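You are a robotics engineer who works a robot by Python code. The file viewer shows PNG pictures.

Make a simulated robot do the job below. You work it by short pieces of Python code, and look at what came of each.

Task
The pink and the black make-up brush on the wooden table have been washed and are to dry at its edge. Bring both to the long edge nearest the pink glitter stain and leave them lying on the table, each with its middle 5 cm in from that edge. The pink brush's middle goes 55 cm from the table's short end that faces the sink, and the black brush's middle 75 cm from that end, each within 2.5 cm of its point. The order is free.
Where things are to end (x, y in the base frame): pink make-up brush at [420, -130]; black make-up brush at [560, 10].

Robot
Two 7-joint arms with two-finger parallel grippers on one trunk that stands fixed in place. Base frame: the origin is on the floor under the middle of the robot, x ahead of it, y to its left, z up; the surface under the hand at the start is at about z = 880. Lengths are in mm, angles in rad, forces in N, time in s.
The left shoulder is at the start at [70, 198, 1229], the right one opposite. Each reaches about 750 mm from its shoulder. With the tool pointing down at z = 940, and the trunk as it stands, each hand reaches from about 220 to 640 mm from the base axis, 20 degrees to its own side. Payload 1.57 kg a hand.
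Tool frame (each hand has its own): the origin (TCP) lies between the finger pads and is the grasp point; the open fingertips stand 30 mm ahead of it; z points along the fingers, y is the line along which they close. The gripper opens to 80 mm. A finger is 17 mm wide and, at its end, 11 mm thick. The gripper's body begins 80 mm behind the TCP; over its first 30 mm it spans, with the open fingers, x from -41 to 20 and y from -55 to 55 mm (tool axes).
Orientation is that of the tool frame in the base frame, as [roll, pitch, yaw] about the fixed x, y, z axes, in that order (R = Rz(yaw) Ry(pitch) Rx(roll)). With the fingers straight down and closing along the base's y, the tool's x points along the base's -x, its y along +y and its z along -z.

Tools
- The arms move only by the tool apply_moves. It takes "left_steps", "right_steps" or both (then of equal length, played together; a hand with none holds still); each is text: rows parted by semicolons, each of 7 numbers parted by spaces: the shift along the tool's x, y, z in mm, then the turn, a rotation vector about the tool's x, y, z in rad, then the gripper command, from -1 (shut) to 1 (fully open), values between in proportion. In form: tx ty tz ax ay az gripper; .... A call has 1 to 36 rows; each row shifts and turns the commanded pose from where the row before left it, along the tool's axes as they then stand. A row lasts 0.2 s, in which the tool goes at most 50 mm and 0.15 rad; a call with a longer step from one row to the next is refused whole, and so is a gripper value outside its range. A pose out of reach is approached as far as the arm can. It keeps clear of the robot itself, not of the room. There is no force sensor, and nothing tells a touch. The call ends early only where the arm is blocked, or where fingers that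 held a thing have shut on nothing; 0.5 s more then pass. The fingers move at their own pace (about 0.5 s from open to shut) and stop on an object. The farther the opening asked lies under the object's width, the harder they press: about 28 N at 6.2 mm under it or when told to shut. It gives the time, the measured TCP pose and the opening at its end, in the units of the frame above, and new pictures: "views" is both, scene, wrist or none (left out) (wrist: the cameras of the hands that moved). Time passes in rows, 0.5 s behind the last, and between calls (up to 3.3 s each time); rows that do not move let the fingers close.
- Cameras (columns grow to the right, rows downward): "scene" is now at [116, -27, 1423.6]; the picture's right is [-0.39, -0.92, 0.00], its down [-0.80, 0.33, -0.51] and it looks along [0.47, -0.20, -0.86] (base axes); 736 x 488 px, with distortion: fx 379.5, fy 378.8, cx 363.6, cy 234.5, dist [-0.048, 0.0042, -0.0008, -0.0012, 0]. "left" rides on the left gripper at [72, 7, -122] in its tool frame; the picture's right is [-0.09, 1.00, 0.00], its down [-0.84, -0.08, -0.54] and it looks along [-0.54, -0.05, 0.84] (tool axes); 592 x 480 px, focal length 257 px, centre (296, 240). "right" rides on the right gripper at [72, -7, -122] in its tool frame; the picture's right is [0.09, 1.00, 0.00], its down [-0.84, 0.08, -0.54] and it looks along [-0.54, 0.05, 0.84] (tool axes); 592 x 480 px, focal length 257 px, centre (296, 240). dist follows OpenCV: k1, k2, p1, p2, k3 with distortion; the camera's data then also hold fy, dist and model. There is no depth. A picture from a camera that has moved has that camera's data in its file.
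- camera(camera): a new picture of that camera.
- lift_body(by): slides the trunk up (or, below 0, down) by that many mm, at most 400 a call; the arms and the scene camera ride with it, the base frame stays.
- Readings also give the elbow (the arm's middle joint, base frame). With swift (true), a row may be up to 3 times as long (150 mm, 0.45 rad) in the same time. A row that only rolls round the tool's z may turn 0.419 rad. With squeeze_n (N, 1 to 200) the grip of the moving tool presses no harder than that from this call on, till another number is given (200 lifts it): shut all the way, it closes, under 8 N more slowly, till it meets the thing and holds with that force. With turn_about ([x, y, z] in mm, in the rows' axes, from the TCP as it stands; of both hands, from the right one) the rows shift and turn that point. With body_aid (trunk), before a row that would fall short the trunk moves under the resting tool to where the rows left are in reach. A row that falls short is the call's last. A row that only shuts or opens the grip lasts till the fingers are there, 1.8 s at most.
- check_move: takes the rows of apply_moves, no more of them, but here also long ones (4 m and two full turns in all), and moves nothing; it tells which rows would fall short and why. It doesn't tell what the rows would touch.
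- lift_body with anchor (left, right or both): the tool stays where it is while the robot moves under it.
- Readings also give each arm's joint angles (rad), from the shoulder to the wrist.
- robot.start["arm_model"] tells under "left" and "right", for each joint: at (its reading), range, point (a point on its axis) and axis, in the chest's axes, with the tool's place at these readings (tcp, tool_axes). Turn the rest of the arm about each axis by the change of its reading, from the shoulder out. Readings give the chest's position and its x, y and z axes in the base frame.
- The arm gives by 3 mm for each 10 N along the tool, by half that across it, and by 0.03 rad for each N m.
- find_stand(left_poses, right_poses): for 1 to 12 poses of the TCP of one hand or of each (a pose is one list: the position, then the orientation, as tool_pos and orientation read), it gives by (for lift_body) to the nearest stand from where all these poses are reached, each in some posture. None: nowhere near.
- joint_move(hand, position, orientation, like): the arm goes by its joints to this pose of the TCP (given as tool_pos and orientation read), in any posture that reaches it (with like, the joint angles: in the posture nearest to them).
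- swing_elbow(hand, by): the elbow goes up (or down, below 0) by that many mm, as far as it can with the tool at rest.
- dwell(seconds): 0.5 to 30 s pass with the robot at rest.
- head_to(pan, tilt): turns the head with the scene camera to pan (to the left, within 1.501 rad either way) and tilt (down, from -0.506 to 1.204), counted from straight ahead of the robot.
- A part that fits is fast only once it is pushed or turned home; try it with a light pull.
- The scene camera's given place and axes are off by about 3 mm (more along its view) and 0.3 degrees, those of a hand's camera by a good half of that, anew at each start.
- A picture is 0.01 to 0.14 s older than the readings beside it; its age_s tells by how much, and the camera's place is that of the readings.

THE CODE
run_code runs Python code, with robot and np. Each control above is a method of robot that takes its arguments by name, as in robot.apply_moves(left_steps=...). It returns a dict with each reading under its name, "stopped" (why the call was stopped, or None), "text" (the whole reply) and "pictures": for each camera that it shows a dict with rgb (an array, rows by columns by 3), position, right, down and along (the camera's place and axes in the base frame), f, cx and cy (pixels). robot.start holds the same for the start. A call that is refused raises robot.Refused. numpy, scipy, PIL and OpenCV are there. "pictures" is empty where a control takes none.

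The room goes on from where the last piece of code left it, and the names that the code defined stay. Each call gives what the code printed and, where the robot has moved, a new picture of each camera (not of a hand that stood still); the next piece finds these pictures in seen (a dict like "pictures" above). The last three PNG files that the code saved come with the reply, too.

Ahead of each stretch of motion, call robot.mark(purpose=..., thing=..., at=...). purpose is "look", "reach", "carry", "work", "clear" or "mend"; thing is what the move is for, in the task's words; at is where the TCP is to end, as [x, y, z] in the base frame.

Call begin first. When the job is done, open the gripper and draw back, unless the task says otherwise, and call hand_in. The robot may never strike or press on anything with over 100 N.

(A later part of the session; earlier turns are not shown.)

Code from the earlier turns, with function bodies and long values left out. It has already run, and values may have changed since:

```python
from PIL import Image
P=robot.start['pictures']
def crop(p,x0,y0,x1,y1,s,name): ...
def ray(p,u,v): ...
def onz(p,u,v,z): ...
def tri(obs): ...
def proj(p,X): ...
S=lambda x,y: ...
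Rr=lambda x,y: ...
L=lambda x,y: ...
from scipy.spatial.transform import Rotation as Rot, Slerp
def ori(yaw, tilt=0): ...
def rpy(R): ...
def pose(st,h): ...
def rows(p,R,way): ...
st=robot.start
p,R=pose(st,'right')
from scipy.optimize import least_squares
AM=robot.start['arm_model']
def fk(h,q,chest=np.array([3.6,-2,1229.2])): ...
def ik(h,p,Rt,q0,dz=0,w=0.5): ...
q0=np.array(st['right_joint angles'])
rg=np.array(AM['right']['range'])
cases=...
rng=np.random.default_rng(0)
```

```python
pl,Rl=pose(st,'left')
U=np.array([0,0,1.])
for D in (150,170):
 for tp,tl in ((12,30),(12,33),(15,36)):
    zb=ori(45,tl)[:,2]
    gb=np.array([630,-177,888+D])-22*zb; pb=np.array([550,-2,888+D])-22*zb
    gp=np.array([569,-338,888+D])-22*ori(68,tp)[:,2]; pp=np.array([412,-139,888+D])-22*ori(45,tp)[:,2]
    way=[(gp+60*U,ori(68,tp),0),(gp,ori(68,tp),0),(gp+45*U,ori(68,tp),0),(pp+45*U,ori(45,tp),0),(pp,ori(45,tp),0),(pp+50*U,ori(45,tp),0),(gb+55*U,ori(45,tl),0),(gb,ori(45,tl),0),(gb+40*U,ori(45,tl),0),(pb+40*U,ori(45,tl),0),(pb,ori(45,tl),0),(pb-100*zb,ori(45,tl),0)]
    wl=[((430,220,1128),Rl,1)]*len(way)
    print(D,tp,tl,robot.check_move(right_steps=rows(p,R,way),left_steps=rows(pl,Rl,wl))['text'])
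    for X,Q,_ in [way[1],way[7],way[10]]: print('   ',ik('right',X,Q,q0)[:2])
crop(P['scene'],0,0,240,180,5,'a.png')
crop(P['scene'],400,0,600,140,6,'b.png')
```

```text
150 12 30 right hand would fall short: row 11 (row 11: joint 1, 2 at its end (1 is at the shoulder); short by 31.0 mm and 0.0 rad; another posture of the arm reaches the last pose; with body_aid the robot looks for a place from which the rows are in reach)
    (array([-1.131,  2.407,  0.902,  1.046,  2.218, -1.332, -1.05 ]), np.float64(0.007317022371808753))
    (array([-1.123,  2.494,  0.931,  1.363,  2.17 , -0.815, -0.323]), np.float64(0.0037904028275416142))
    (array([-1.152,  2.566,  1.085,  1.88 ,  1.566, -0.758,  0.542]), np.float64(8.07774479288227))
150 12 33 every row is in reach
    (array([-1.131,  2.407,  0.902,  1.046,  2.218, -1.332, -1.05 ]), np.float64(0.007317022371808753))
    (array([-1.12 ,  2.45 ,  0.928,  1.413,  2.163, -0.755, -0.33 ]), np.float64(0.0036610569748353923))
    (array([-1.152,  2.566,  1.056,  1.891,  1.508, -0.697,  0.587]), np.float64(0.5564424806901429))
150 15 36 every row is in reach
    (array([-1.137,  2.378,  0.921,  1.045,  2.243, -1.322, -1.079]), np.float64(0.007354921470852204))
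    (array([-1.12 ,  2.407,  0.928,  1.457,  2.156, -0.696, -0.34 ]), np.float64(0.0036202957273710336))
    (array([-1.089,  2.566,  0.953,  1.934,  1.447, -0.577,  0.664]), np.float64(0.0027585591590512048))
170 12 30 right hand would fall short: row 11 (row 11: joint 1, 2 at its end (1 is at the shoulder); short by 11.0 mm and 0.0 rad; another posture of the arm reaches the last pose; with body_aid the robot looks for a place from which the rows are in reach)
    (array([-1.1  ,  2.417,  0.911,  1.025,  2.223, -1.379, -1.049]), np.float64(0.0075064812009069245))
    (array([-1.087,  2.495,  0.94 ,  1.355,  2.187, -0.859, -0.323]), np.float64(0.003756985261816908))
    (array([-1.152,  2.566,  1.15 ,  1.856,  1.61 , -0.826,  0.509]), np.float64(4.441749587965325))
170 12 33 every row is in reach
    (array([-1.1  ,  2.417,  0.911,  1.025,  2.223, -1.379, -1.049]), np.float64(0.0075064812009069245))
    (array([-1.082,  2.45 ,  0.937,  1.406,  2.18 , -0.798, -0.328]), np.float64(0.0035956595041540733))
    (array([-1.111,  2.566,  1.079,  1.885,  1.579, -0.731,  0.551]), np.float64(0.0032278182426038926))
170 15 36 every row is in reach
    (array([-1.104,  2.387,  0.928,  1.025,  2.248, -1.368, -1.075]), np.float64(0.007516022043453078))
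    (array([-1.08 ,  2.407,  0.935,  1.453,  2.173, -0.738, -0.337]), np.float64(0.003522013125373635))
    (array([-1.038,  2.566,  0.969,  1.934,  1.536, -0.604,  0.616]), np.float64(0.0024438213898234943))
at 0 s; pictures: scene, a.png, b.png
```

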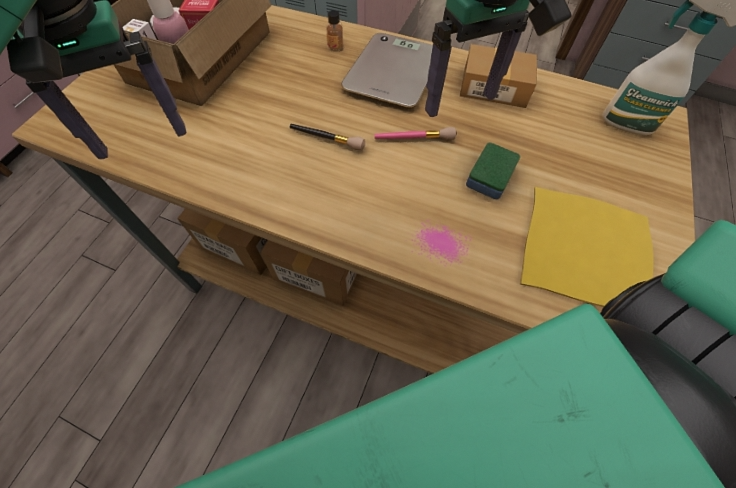

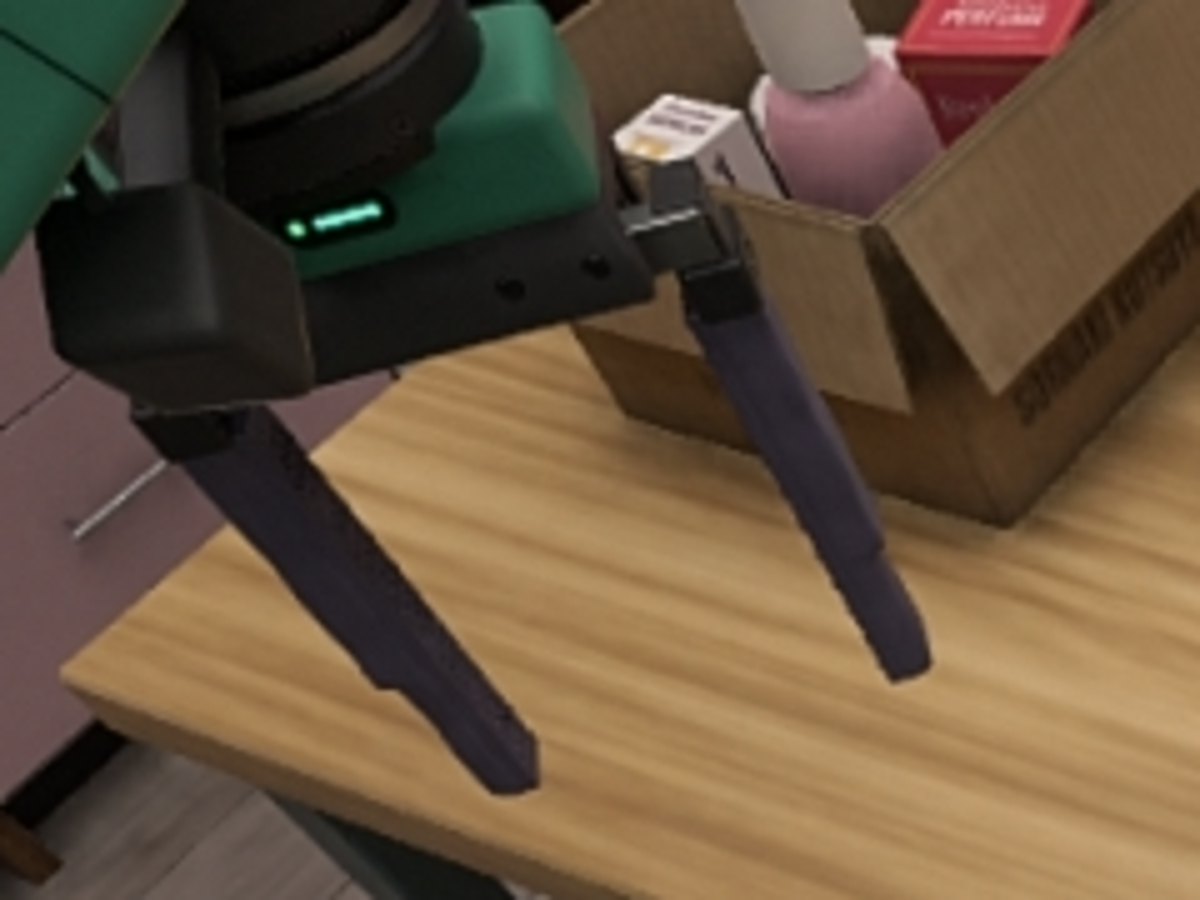

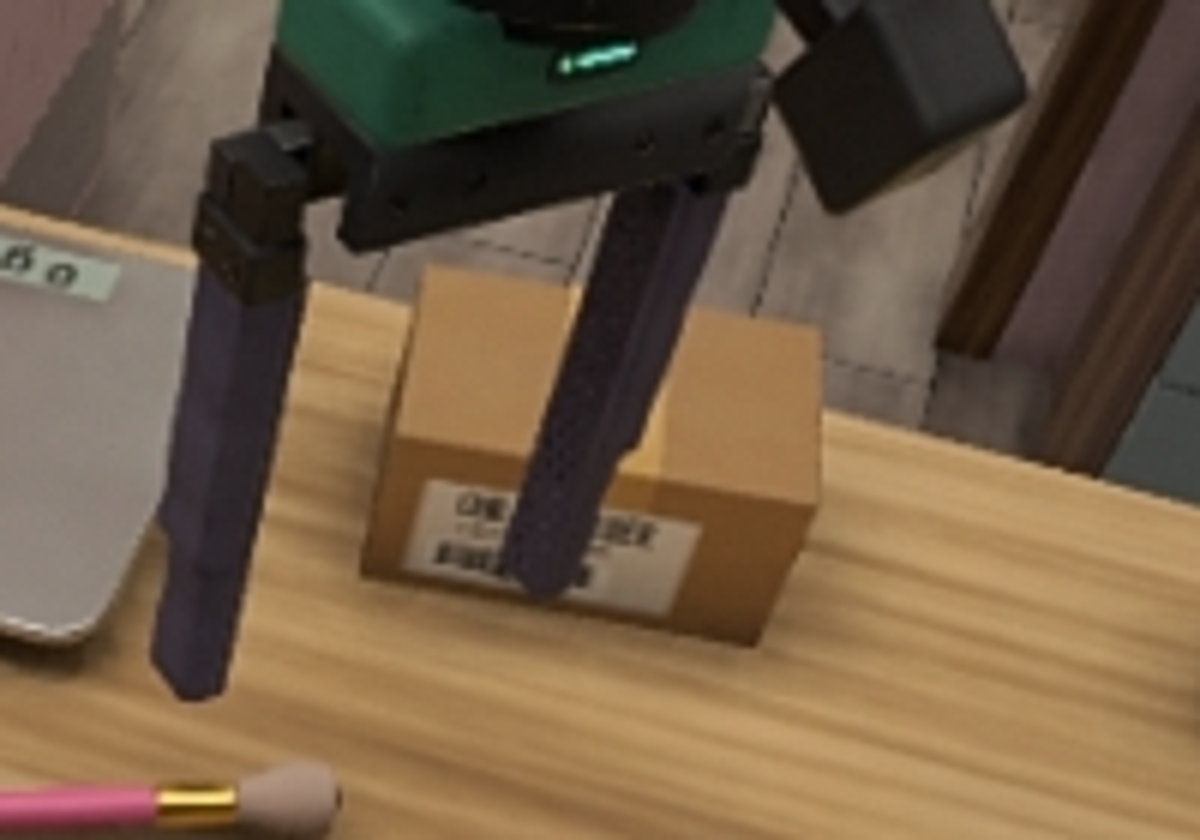

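```python
def ease(n,ramp=2):
    v=np.array([min(1,(i+1)/(ramp+1),(n-i)/(ramp+1)) for i in range(n)]);return np.cumsum(v)/v.sum()
def line(p,R,q,Q,g,n,ramp=2):
    sl=Slerp([0,1],Rot.from_matrix([R,Q]))
    return [(p+s*(np.array(q)-p),sl(min(s,1)).as_matrix(),g) for s in ease(n,ramp)]
Qp=ori(68,14)
gp=np.array([569.5,-338,890])-22*Qp[:,2]
rr=rows(p,R,line(p,R,gp+(170+55)*U,Qp,0,11));rl=rows(pl,Rl,line(pl,Rl,(440,210,1128),Rl,1,11))
c=robot.check_move(right_steps=rr,left_steps=rl)['text'];print(c)
if c.startswith('every'):
    robot.mark(purpose='reach',thing='pink make-up brush',at=[float(x) for x in gp])
    st=robot.apply_moves(right_steps=rr,left_steps=rl,views='wrist');print(st['text']);P1=st['pictures']
    if st['stopped'] is None and st['right_tool_pos'][2]>1125:
        st=robot.lift_body(by=float(1059.2-st['chest position'][2]));print(st['text'])
```

```text
every row is in reach
clock: 3.4
left_tool_pos: [440.2, 211.9, 1129.6]
left_orientation: [-3.141, -0.002, -3.141]
left_finger_gap: 80.0
left_joint angles: [1.676, 1.021, -1.307, 2.0, 1.773, -1.866, 1.018]
left_elbow: [222.7, 398.9, 1253.2]
right_tool_pos: [566.8, -342.0, 1136.7]
right_orientation: [3.14, 0.243, -1.955]
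right_finger_gap: 39.5
right_joint angles: [-1.009, 2.429, 0.951, 0.955, 2.251, -1.515, -1.061]
right_elbow: [252.0, -346.1, 1324.7]
left joints allow a turn about the tool's z of: [4.014, -1.92]
right joints allow a turn about the tool's z of: [4.189, -1.92]
trunk travel left (down, up): [-803.0, 137.0]
chest position: [3.9, 0.0, 1229.0]
chest axes: [[1.0, 0.0, -0.0028], [0.0, 1.0, 0.0002], [0.0028, -0.0002, 1.0]]
head pan, tilt: [-0.398, 1.038]
clock: 6.2
left_tool_pos: [439.8, 211.2, 959.8]
left_orientation: [-3.141, -0.002, -3.139]
left_finger_gap: 80.0
left_joint angles: [1.682, 1.019, -1.314, 1.997, 1.777, -1.864, 1.016]
left_elbow: [224.0, 399.2, 1085.2]
right_tool_pos: [564.6, -342.4, 968.2]
right_orientation: [3.14, 0.243, -1.955]
right_finger_gap: 39.5
right_joint angles: [-1.005, 2.431, 0.946, 0.955, 2.255, -1.513, -1.061]
right_elbow: [250.0, -343.8, 1153.5]
trunk travel left (down, up): [-633.0, 307.0]
chest position: [2.7, 0.1, 1059.9]
chest axes: [[1.0, 0.0, -0.0027], [0.0, 1.0, 0.0002], [0.0027, -0.0002, 1.0]]
head pan, tilt: [-0.398, 1.038]
at 6 s; pictures: scene, right, left
```

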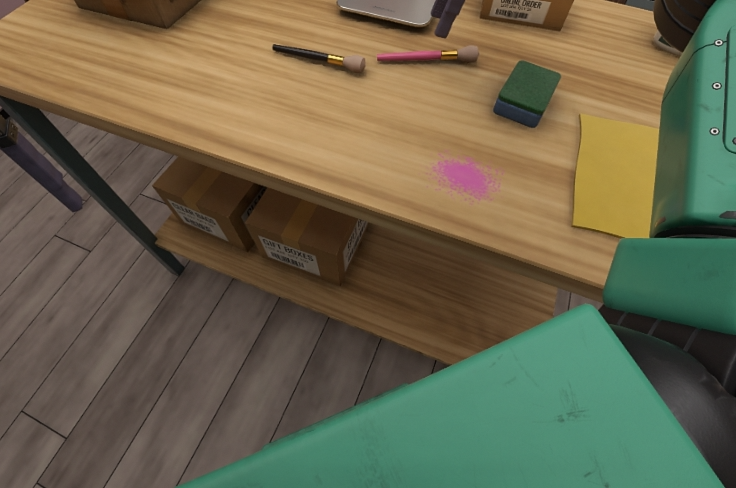

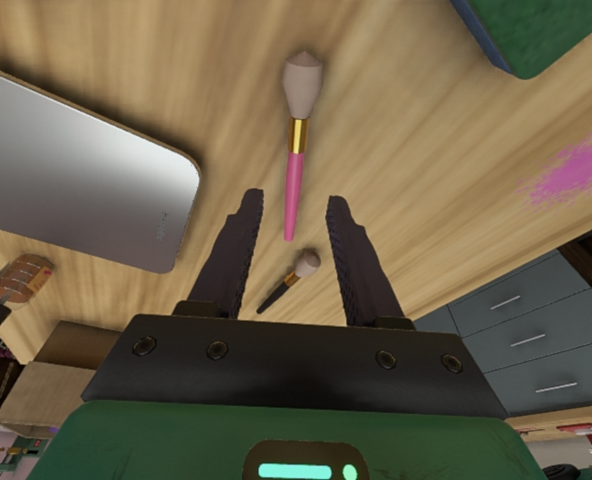

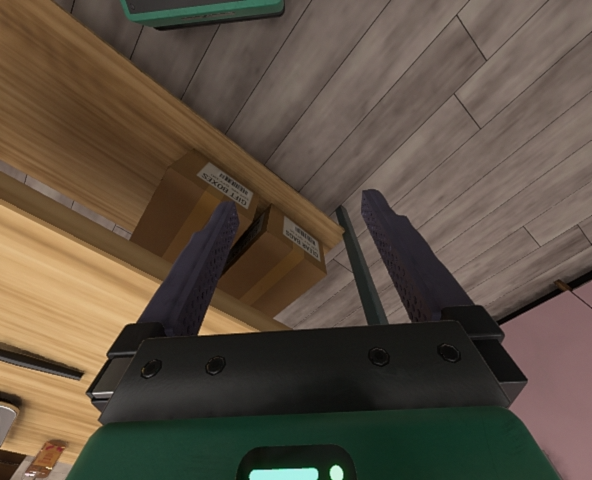

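```python
P2=dict(seen)
crop(P2['right'],240,40,360,260,5,'a.png')
u=proj(P1['right'],(573,-328,888));print(u)
x0,y0=int(u[0])-50,int(u[1])-90;y0=max(y0,0);print(x0,y0)
crop(P1['right'],x0,y0,x0+100,y0+250,4,'b.png')
crop(P2['right'],240,230,340,330,8,'c.png')
for uv,z in (((289,240),884),((296.5,153),889),((299,119),890.5),((305,52),892)):
    print(onz(P2['right'],*uv,z))
```

```text
[298.944  99.377]
248 9
[ 603.905 -251.523  884.   ]
[ 567.243 -346.227  889.   ]
[ 558.272 -370.222  890.5  ]
[ 544.481 -405.342  892.   ]
at 6 s; pictures: a.png, b.png, c.png
```

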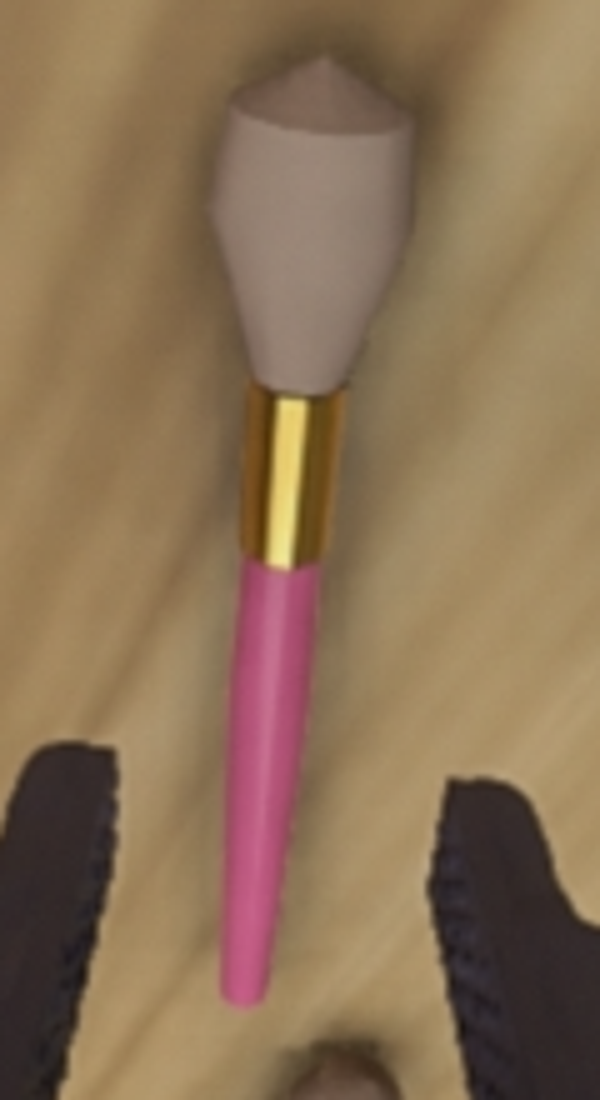

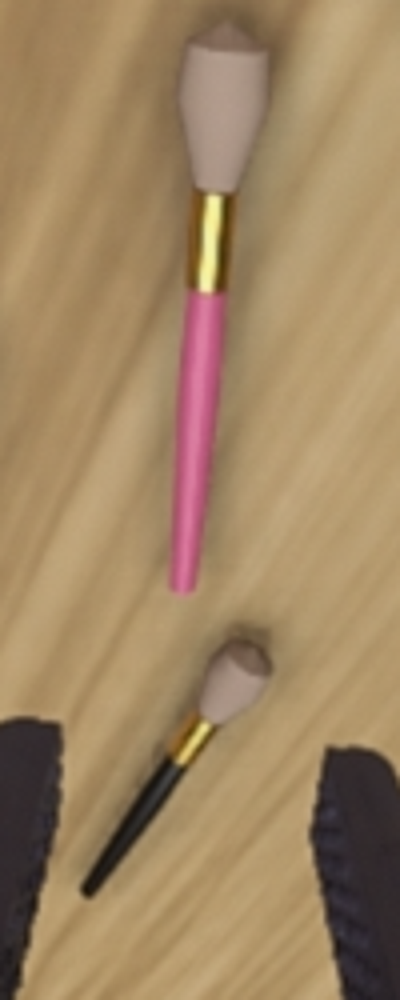

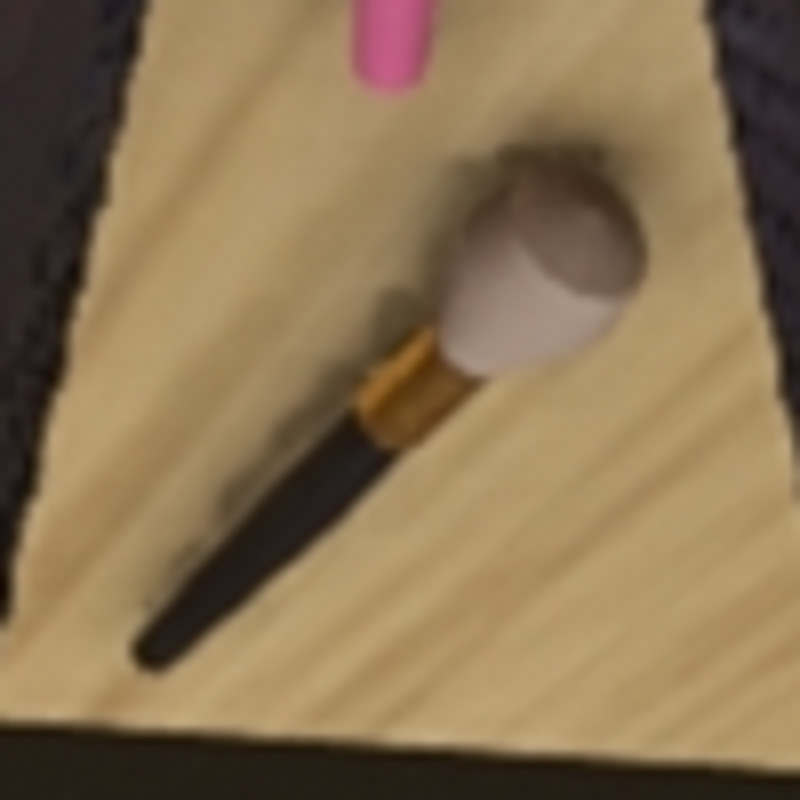

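```python
A=lambda x,y:(P2['right'],240+x/5-.5,40+y/5-.5)
B=lambda x,y:(P1['right'],248+x/4-.5,9+y/4-.5)
C=lambda x,y:(P2['right'],240+x/8-.5,230+y/8-.5)
for n,o in dict(pend=[A(244,998),B(182,590),Rr(727,411),L(528,298),S(628,281)],pfer=[A(283,556),B(209,290),Rr(377,272),L(80,210),S(936,266)],pfer2=[A(299,386),B(214,191),Rr(280,226),S(1018,264)],ptip=[A(325,54),B(229,18),S(1124,260)],
  bend=[C(152,654),B(86,893),S(121,214)],bfer=[C(388,418),B(179,760),S(390,287),Rr(978,510),L(816,355)],btip=[C(580,210),B(254,652),Rr(856,368)]).items():
    print(n,tri(o),tri(o[:2])[0],tri(o[:3])[0])
```

```text
pend (array([ 603.355, -253.85 ,  883.548]), [np.float64(1.2), np.float64(0.6), np.float64(0.4), np.float64(1.9), np.float64(0.8)]) [ 603.318 -255.565  886.53 ] [ 603.571 -254.112  884.175]
pfer (array([ 566.113, -347.778,  888.745]), [np.float64(0.9), np.float64(0.3), np.float64(0.8), np.float64(1.7), np.float64(1.3)]) [ 566.744 -347.406  887.942] [ 566.393 -347.968  888.609]
pfer2 (array([ 557.097, -371.593,  889.07 ]), [np.float64(0.9), np.float64(1.2), np.float64(2.3), np.float64(0.6)]) [ 558.095 -370.367  887.084] [ 557.326 -371.277  887.392]
ptip (array([ 544.778, -405.096,  889.848]), [np.float64(0.7), np.float64(0.6), np.float64(1.0)]) [ 544.658 -404.485  882.846] [ 544.778 -405.096  889.848]
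bend (array([ 697.887, -111.87 ,  882.245]), [np.float64(0.3), np.float64(0.7), np.float64(0.9)]) [ 696.864 -113.469  883.092] [ 697.887 -111.87   882.245]
bfer (array([ 626.942, -181.215,  886.892]), [np.float64(0.8), np.float64(0.9), np.float64(1.1), np.float64(0.8), np.float64(2.9)]) [ 628.132 -180.308  885.718] [ 627.943 -181.228  886.803]
btip (array([ 585.066, -222.832,  886.241]), [np.float64(1.2), np.float64(0.8), np.float64(0.4)]) [ 585.063 -223.497  887.208] [ 585.066 -222.832  886.241]
at 6 s; pictures: none, as the robot has not moved
```

```python
def go(way,views='none',**k):
    global st
    p,R=pose(st,'right');rr=rows(p,R,way)
    c=robot.check_move(right_steps=rr)['text']
    if not c.startswith('every'): print('NOT MOVED',c);return False
    st=robot.apply_moves(right_steps=rr,views=views,**k)
    print(st['stopped'],st['right_tool_pos'],st['right_orientation'],st['right_finger_gap'],st['right_joint angles'],st['chest position'],'aim',way[-1][0])
    return st['stopped'] is None
p,R=pose(st,'right')
Qp=ori(68.8,14)
gp=np.array([571,-337,890.3])-22*Qp[:,2]
robot.mark(purpose='reach',thing='pink make-up brush',at=[float(x) for x in gp])
go(line(p,R,gp,Qp,0,5)+[(gp,Qp,0),(gp,Qp,-1)],squeeze_n=20)
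```

```text
None [569.6, -341.6, 912.2] [-3.141, 0.244, -1.944] 12.9 [-1.091, 2.396, 0.927, 1.025, 2.238, -1.382, -1.073] [2.8, 0.1, 1060.0] aim [ 569.075 -341.962  911.647]
at 9 s; pictures: scene, right
```

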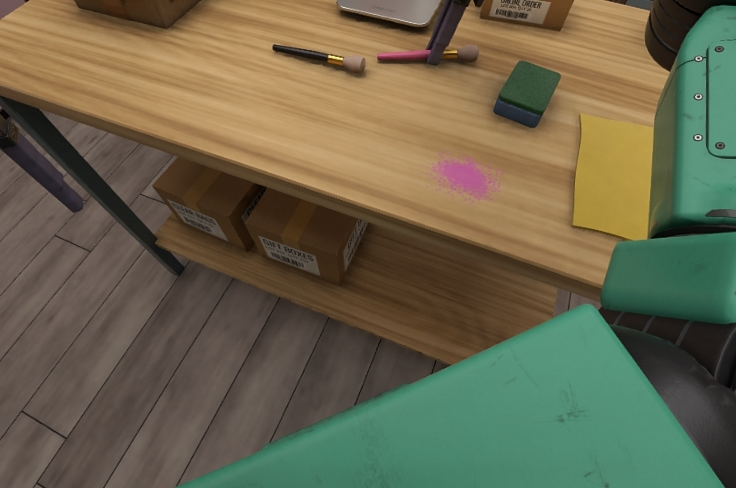

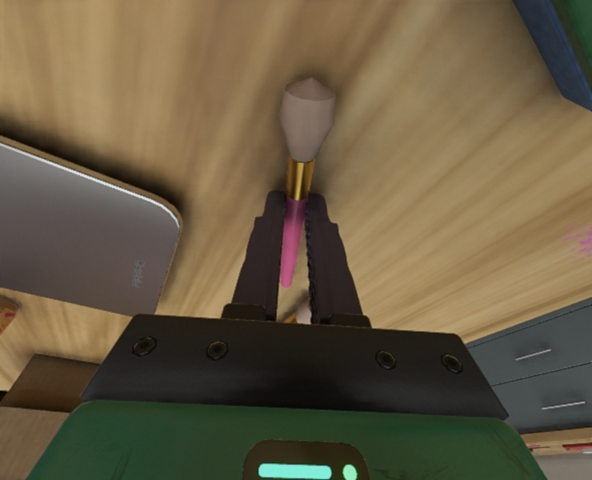

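```python
P3=dict(seen)
def arc(p,R,q,Q,g,n,h0,h1,k=0.08):
    q=np.array(q,float);t=np.linspace(0,1,400)[:,None]
    c1=p+k*(q-p)+h0*U;c2=q-k*(q-p)+h1*U
    X=(1-t)**3*p+3*(1-t)**2*t*c1+3*(1-t)*t**2*c2+t**3*q
    Ls=np.r_[0,np.cumsum(np.linalg.norm(np.diff(X,axis=0),axis=1))];Ls/=Ls[-1]
    sl=Slerp([0,1],Rot.from_matrix([R,Q]));out=[]
    for s in ease(n,3):
        i=min(np.searchsorted(Ls,s-1e-9),399);w=np.clip((s-0.04)/0.88,0,1)
        out.append((X[i],sl(w).as_matrix(),g))
    return out
p,R=pose(st,'right')
mid=np.array([574.1,-329.5,887.5]);off=R.T@(mid-p)
Q=Rot.from_euler('z',44.8-68.7,degrees=True).as_matrix()@R
tp=np.array([420,-132,887.3])-Q@off
way=arc(p,R,tp,Q,-1,14,70,65)
print(np.array([w[0] for w in way]).round())
robot.mark(purpose='carry',thing='pink make-up brush',at=[float(x) for x in tp])
go(way)
```

```text
[[ 568. -340.  919.]
 [ 563. -334.  929.]
 [ 554. -322.  942.]
 [ 539. -303.  952.]
 [ 523. -282.  959.]
 [ 506. -262.  962.]
 [ 491. -242.  963.]
 [ 474. -221.  961.]
 [ 458. -201.  958.]
 [ 442. -181.  951.]
 [ 427. -162.  940.]
 [ 417. -149.  929.]
 [ 412. -143.  918.]
 [ 411. -141.  912.]]
None [410.9, -141.4, 911.7] [3.141, 0.247, -2.358] 12.4 [-0.497, 2.255, 0.675, 2.349, 1.963, -0.974, 0.337] [3.4, -0.7, 1059.8] aim [ 410.984 -141.239  912.   ]
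at 12 s; pictures: scene, right
```

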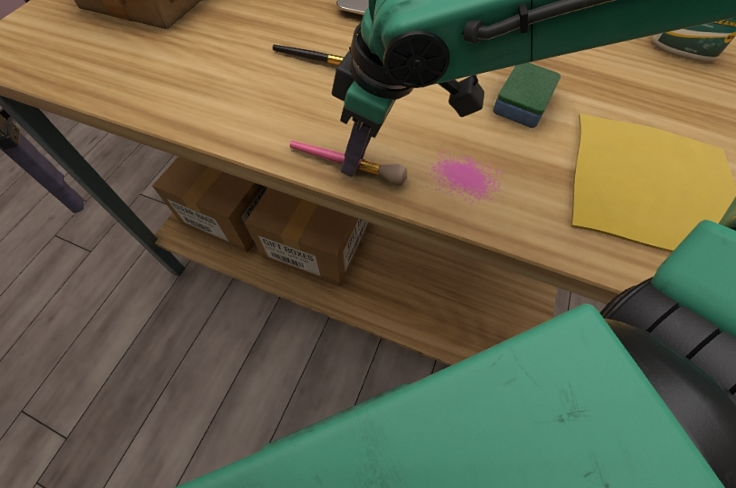

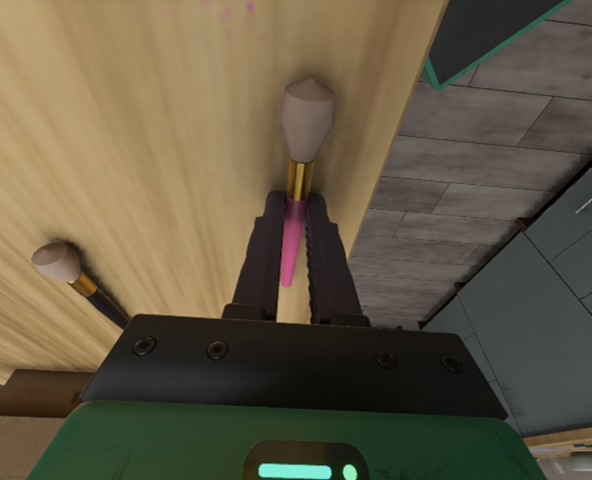

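```python
e1=onz(seen['right'],447,0,880);e2=onz(seen['right'],352,250,880);print(e1,e2)
d=(e2-e1)/np.linalg.norm(e2-e1);n=np.array([d[1],-d[0],0])
m=(onz(seen['right'],312,77,892)+onz(seen['right'],286,286,884))/2;print(m,(m-e1)@n)
p,R=pose(st,'right')
robot.mark(purpose='clear',thing='pink make-up brush',at=[float(x) for x in p])
go([(p,R,-0.5),(p,R,0)])
```

```text
[ 308.21  -176.525  880.   ] [410.499 -74.226 880.   ]
[ 421.098 -131.899  888.   ] 48.27381564352876
None [410.7, -141.3, 911.2] [3.14, 0.242, -2.361] 40.0 [-0.501, 2.258, 0.677, 2.346, 1.967, -0.976, 0.335] [3.0, -0.5, 1059.7] aim [ 410.9 -141.4  911.7]
at 14 s; pictures: scene, right
```

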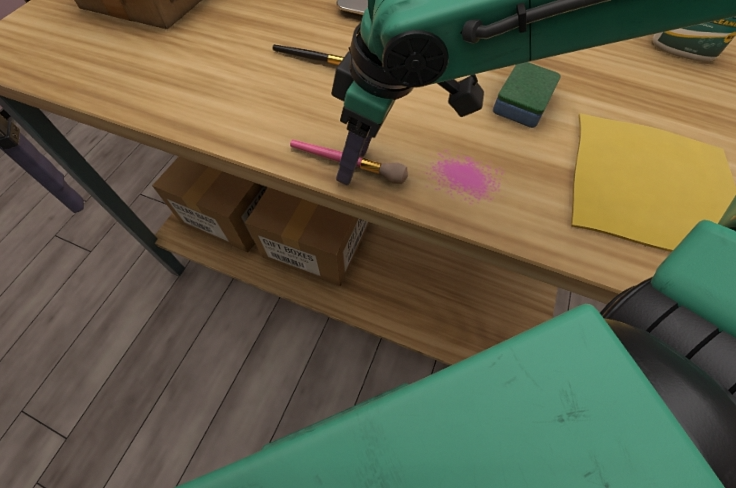

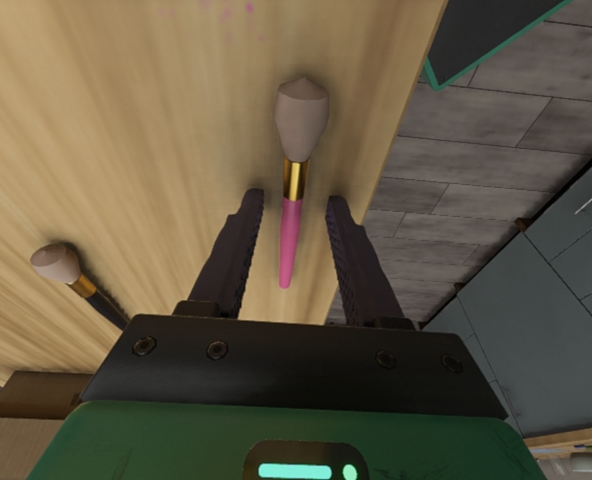

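```python
P4=dict(seen)
p,R=pose(st,'right')
Qb=ori(44.6,35.5);db=np.array([np.cos(np.radians(44.6)),np.sin(np.radians(44.6)),0])
gb=np.array([641.3,-167.4,890])-10*db-22*Qb[:,2]
tb=np.array([561,8,890])-10*db-22*Qb[:,2]
way=arc(p,R,gb+32*U,Qb,0,12,85,25,k=0.0)
print(np.array([w[0] for w in way]).round())
full=way+line(gb+32*U,Qb,gb,Qb,0,3)+arc(gb,Qb,tb,Qb,0,12,60,55)
c=robot.check_move(right_steps=rows(p,R,full))['text'];print(c)
if c.startswith('every'):
    robot.mark(purpose='reach',thing='black make-up brush',at=[float(x) for x in gb])
    go(way)
```

```text
[[ 411. -141.  919.]
 [ 416. -142.  931.]
 [ 430. -145.  947.]
 [ 455. -150.  959.]
 [ 481. -155.  965.]
 [ 509. -161.  967.]
 [ 536. -166.  966.]
 [ 563. -171.  963.]
 [ 590. -177.  958.]
 [ 610. -180.  952.]
 [ 622. -183.  946.]
 [ 625. -183.  940.]]
every row is in reach
None [625.2, -183.5, 939.0] [-3.135, 0.619, -2.354] 39.6 [-1.028, 2.417, 0.972, 1.426, 2.178, -0.827, -0.318] [4.4, -0.2, 1059.9] aim [ 625.083 -183.392  939.911]
at 17 s; pictures: scene, right
```

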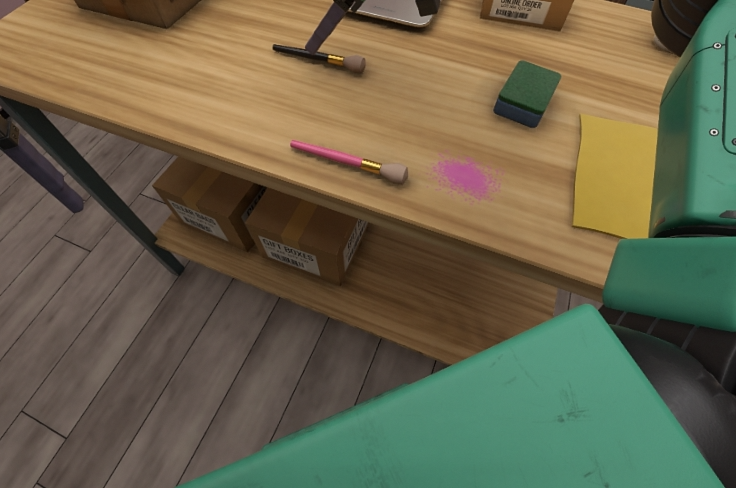

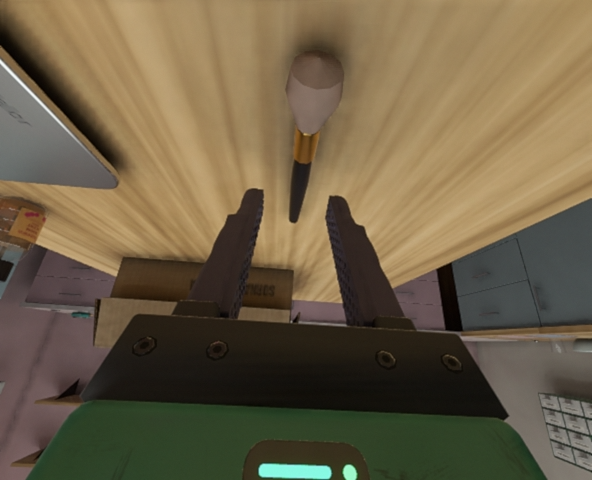

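```python
P5=dict(seen)
print(tri([(P5['right'],293.5,218.5),B(86,893),S(121,214)]))
print(tri([(P5['right'],303,157),B(179,760),S(390,287),Rr(978,510)]))
print(tri([(P5['right'],317.5,60),B(254,652),Rr(856,368)]))
for uv,z in (((293.5,218.5),883.5),((303,157),888),((317.5,60),890.5)):
    X=onz(P5['right'],*uv,z);print(X,np.cross(db,X-np.array([641.3,-167.4,0]))[2])
crop(P5['right'],250,40,370,240,5,'a.png')
```

```text
(array([ 697.23 , -111.553,  882.712]), [np.float64(1.2), np.float64(1.2), np.float64(1.0)])
(array([ 627.316, -180.817,  887.546]), [np.float64(0.8), np.float64(0.8), np.float64(0.4), np.float64(0.2)])
(array([ 584.049, -223.124,  887.099]), [np.float64(0.2), np.float64(0.1), np.float64(0.1)])
[ 695.342 -111.832  883.5  ] 1.620507006470696
[ 626.521 -180.543  888.   ] 1.019194674821989
[ 582.556 -224.672  890.5  ] 0.4684338236873984
at 17 s; pictures: a.png
```

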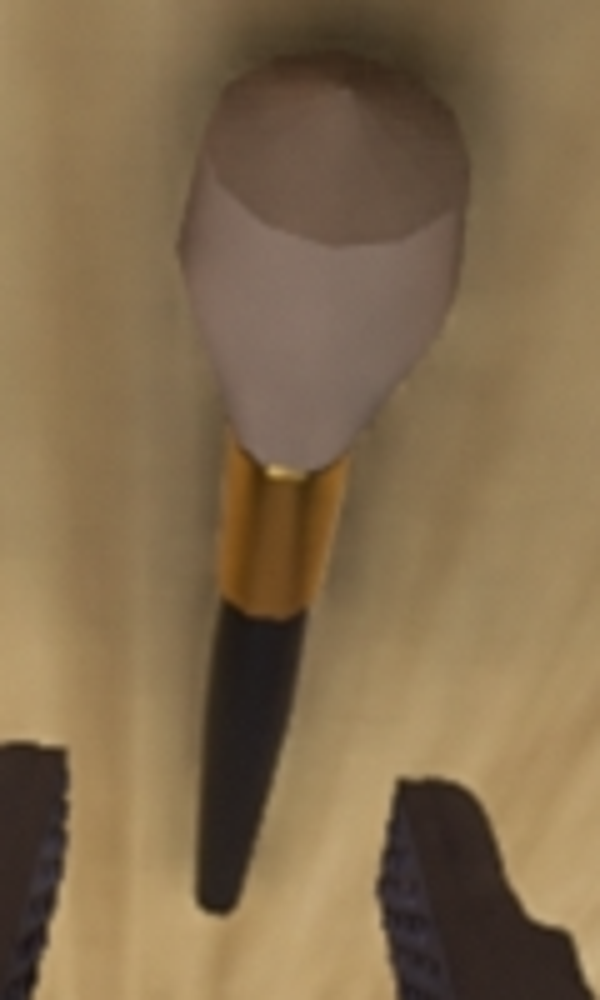

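```python
p,R=pose(st,'right')
midb=np.array([640.3,-167.4,886.5])
gb=np.array([640.3,-167.4,890.3])-9*db-22*Qb[:,2]
robot.mark(purpose='reach',thing='black make-up brush',at=[float(x) for x in gb])
go(line(p,R,gb,Qb,0,4)+[(gb,Qb,0),(gb,Qb,-1)])
```

```text
None [625.6, -183.4, 909.7] [3.138, 0.622, -2.368] 10.2 [-1.077, 2.414, 0.951, 1.443, 2.161, -0.757, -0.314] [4.3, -0.2, 1059.9] aim [ 624.795 -182.69   908.211]
at 20 s; pictures: scene, right
```

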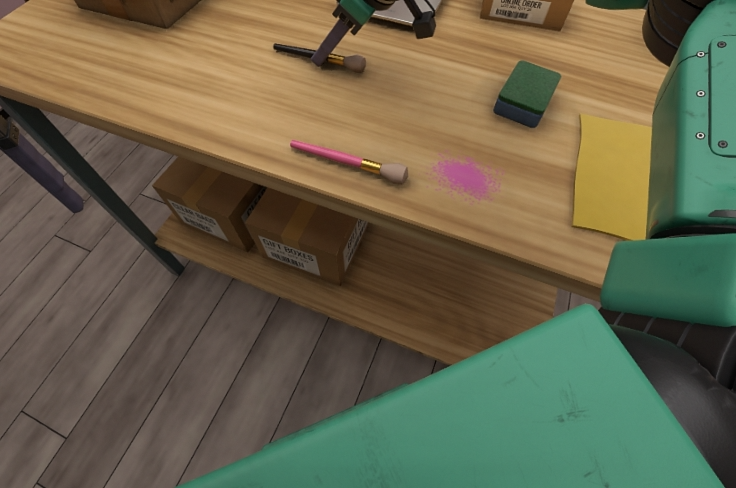

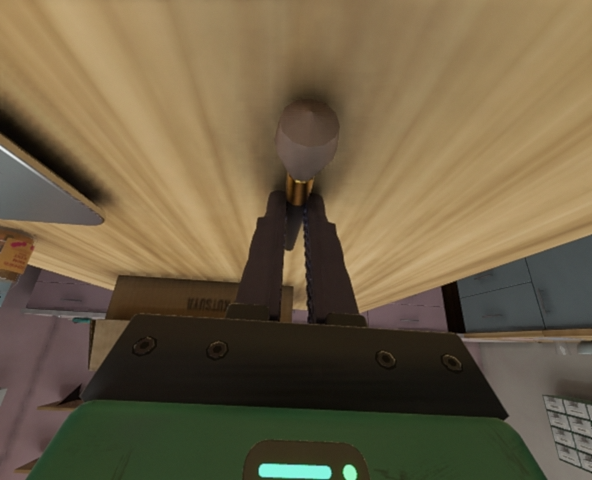

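```python
P6=dict(seen)
def crop2(p,x0,y0,x1,y1,s,name,g=0.6):
    a=(255*(p['rgb'][y0:y1,x0:x1]/255.)**g).astype('uint8');Image.fromarray(a).resize(((x1-x0)*s,(y1-y0)*s),Image.BICUBIC).save(name)
crop2(P6['right'],250,150,350,270,8,'a.png');crop2(P3['right'],250,150,350,270,8,'b.png');crop2(P6['scene'],265,20,385,90,10,'c.png')
```

```text
at 20 s; pictures: a.png, b.png, c.png
```

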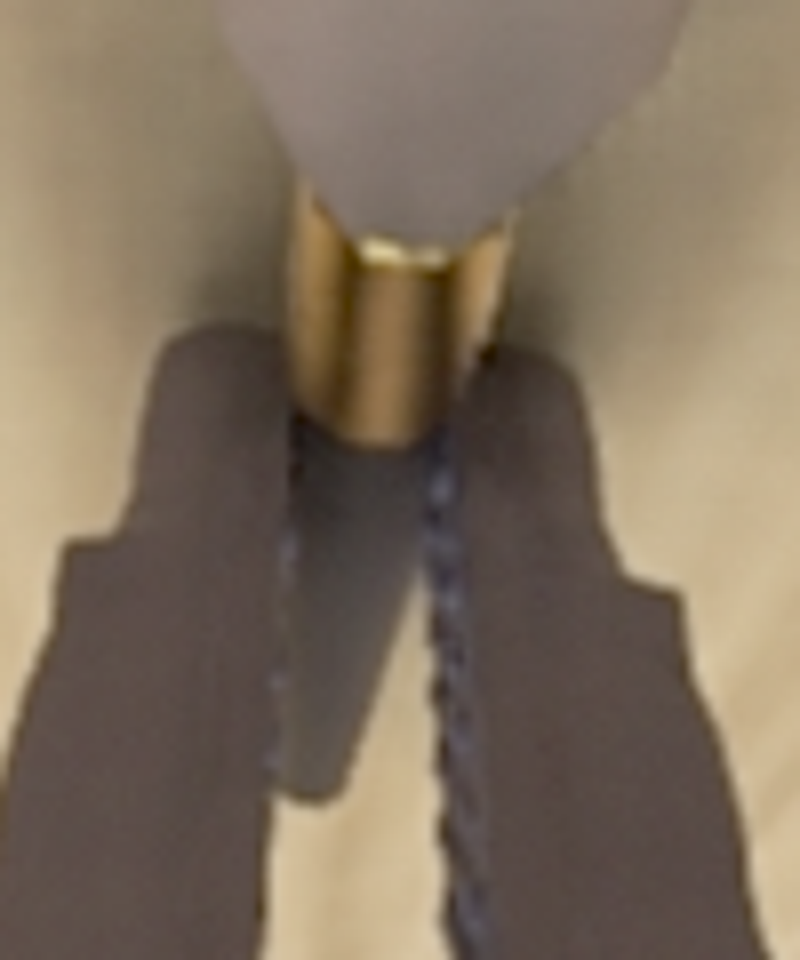

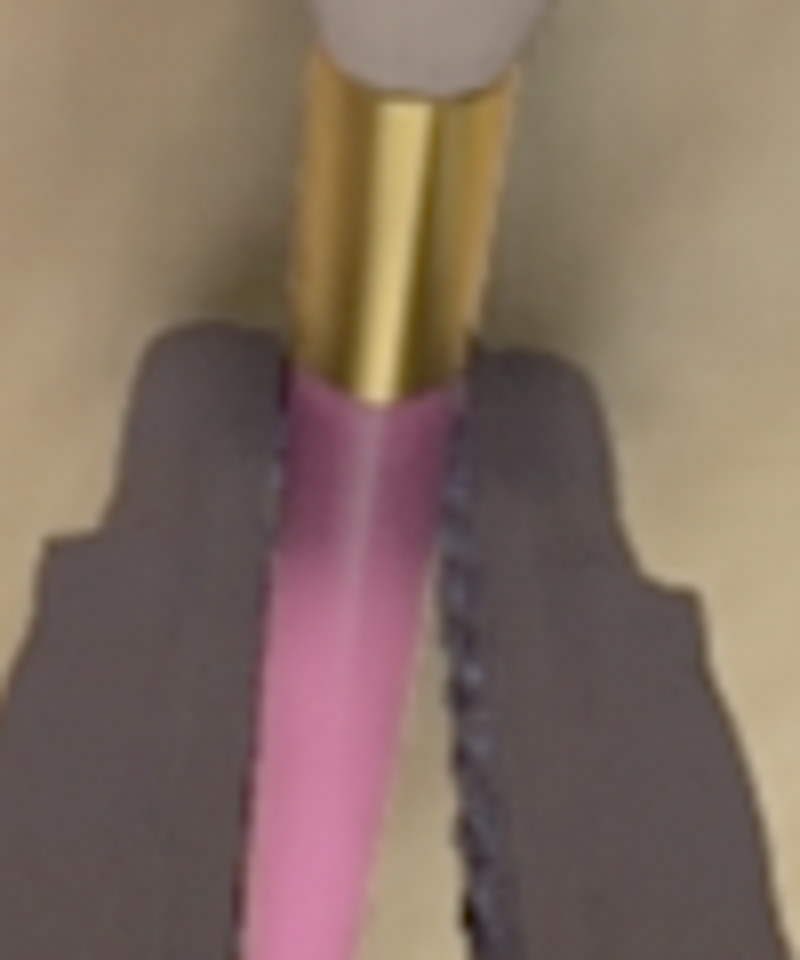

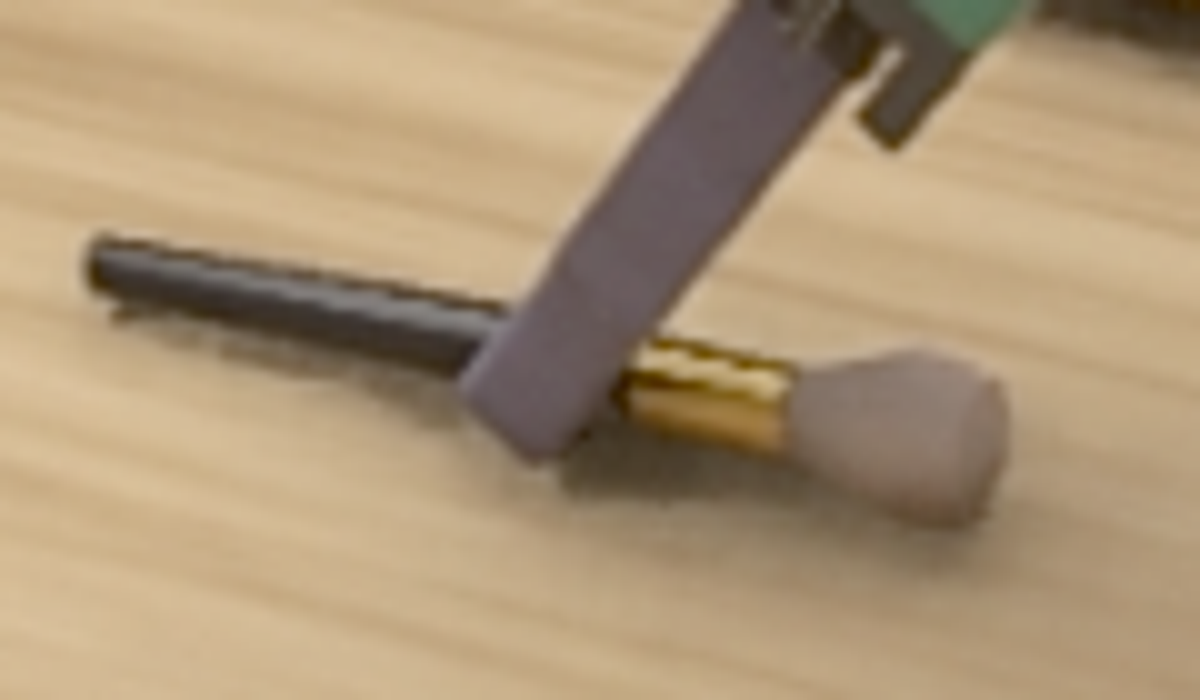

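```python
p,R=pose(st,'right')
off=R.T@(midb+[0.7,-0.7,0]-p)
Q=ori(44.8,35.6)
tb=np.array([561,8,886.5])-Q@off
way=arc(p,R,tb,Q,-1,12,58,55)
robot.mark(purpose='carry',thing='black make-up brush',at=[float(x) for x in tb])
go(way)
```

```text
None [544.9, -6.7, 910.0] [3.138, 0.622, -2.364] 10.3 [-1.079, 2.557, 1.038, 1.915, 1.532, -0.661, 0.604] [2.3, 0.6, 1059.3] aim [545.659  -7.337 909.715]
at 23 s; pictures: scene, right
```

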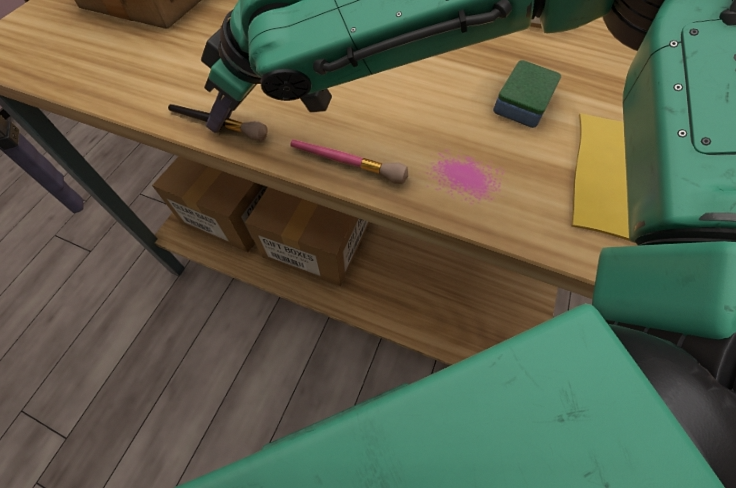

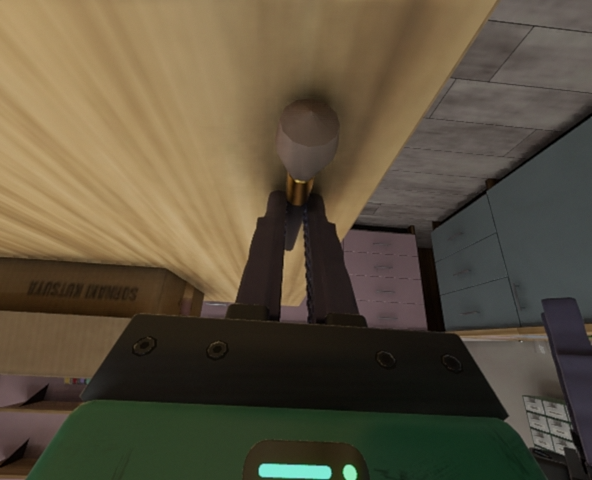

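```python
p,R=pose(st,'right')
robot.mark(purpose='clear',thing='black make-up brush',at=[float(x) for x in p])
go([(p,R,-0.5),(p,R,0)])
```

```text
None [545.1, -7.3, 908.2] [-3.136, 0.632, -2.359] 39.4 [-1.079, 2.552, 1.03, 1.925, 1.501, -0.654, 0.625] [2.7, -1.4, 1060.4] aim [544.9  -6.7 910. ]
at 24 s; pictures: scene, right
```

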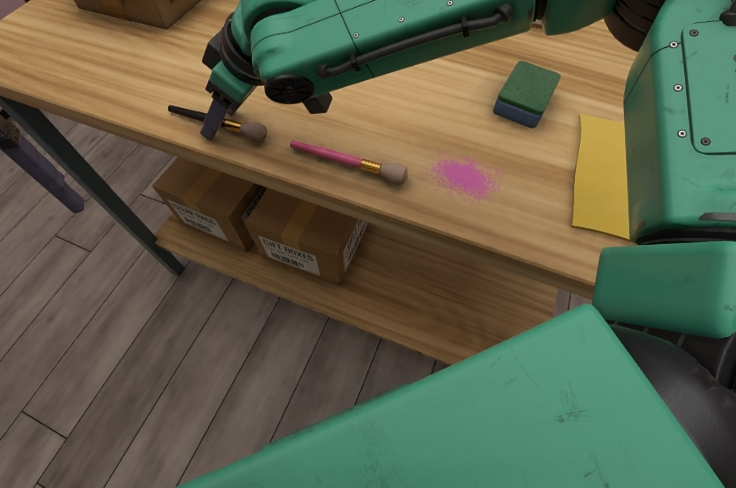

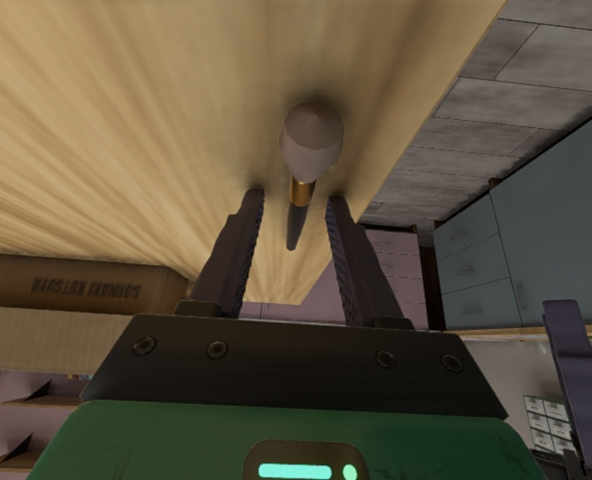

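```python
p,R=pose(st,'right')
q=p+np.array([-30,-45,130.])
way=line(p,R,q,R,0,6)
way=[(a,b,g) for (a,b,_),g in zip(way,(0,0,0,0.5,1,1))]
robot.mark(purpose='clear',thing='black make-up brush',at=[float(x) for x in q])
go(way)
```

```text
None [515.8, -51.0, 1038.7] [-3.138, 0.624, -2.357] 80.0 [-0.838, 2.37, 1.23, 1.955, 1.892, -0.979, 0.375] [2.6, 0.5, 1059.7] aim [ 515.1  -52.3 1038.2]
at 26 s; pictures: scene, right
```

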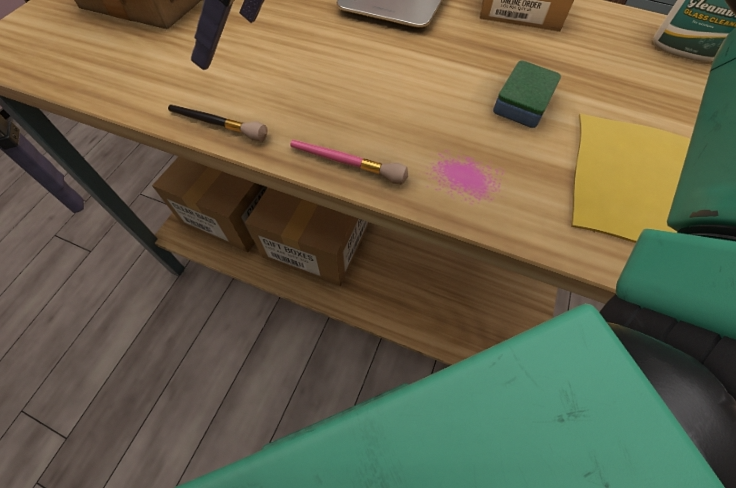

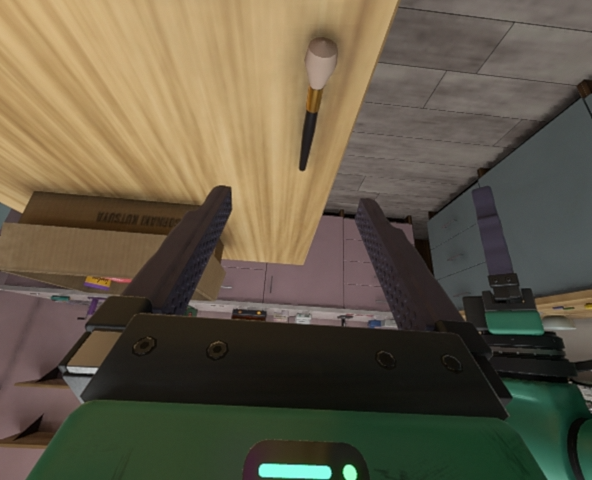

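```python
s=seen['scene'];r=seen['right']
for nm,a,b in (('pink',onz(s,291,144,883.5),onz(s,408,176,890)),('black',onz(s,168,107,883),onz(s,266,133,889)),('black hand',onz(r,302,169,883),onz(r,323.5,39,889))):
    m=(a+b)/2;print(nm,m,'len',np.linalg.norm(a-b),'in',(m-e1)@n,'along',m@np.array([.709,.705,0])+347)
```

```text
pink [ 423.607 -133.256  886.75 ] len 161.62480063886377 in 51.00793892721557 along 553.392100520497
black [563.473   8.428 886.   ] len 162.8381089833496 in 49.73139047797403 along 752.4441715583364
black hand [559.649   8.428 886.   ] len 163.11763851353774 in 47.02792163514204 along 749.7329745496838
at 26 s; pictures: none, as the robot has not moved
```

Request:
hand_in()

```text
Handed in.
```

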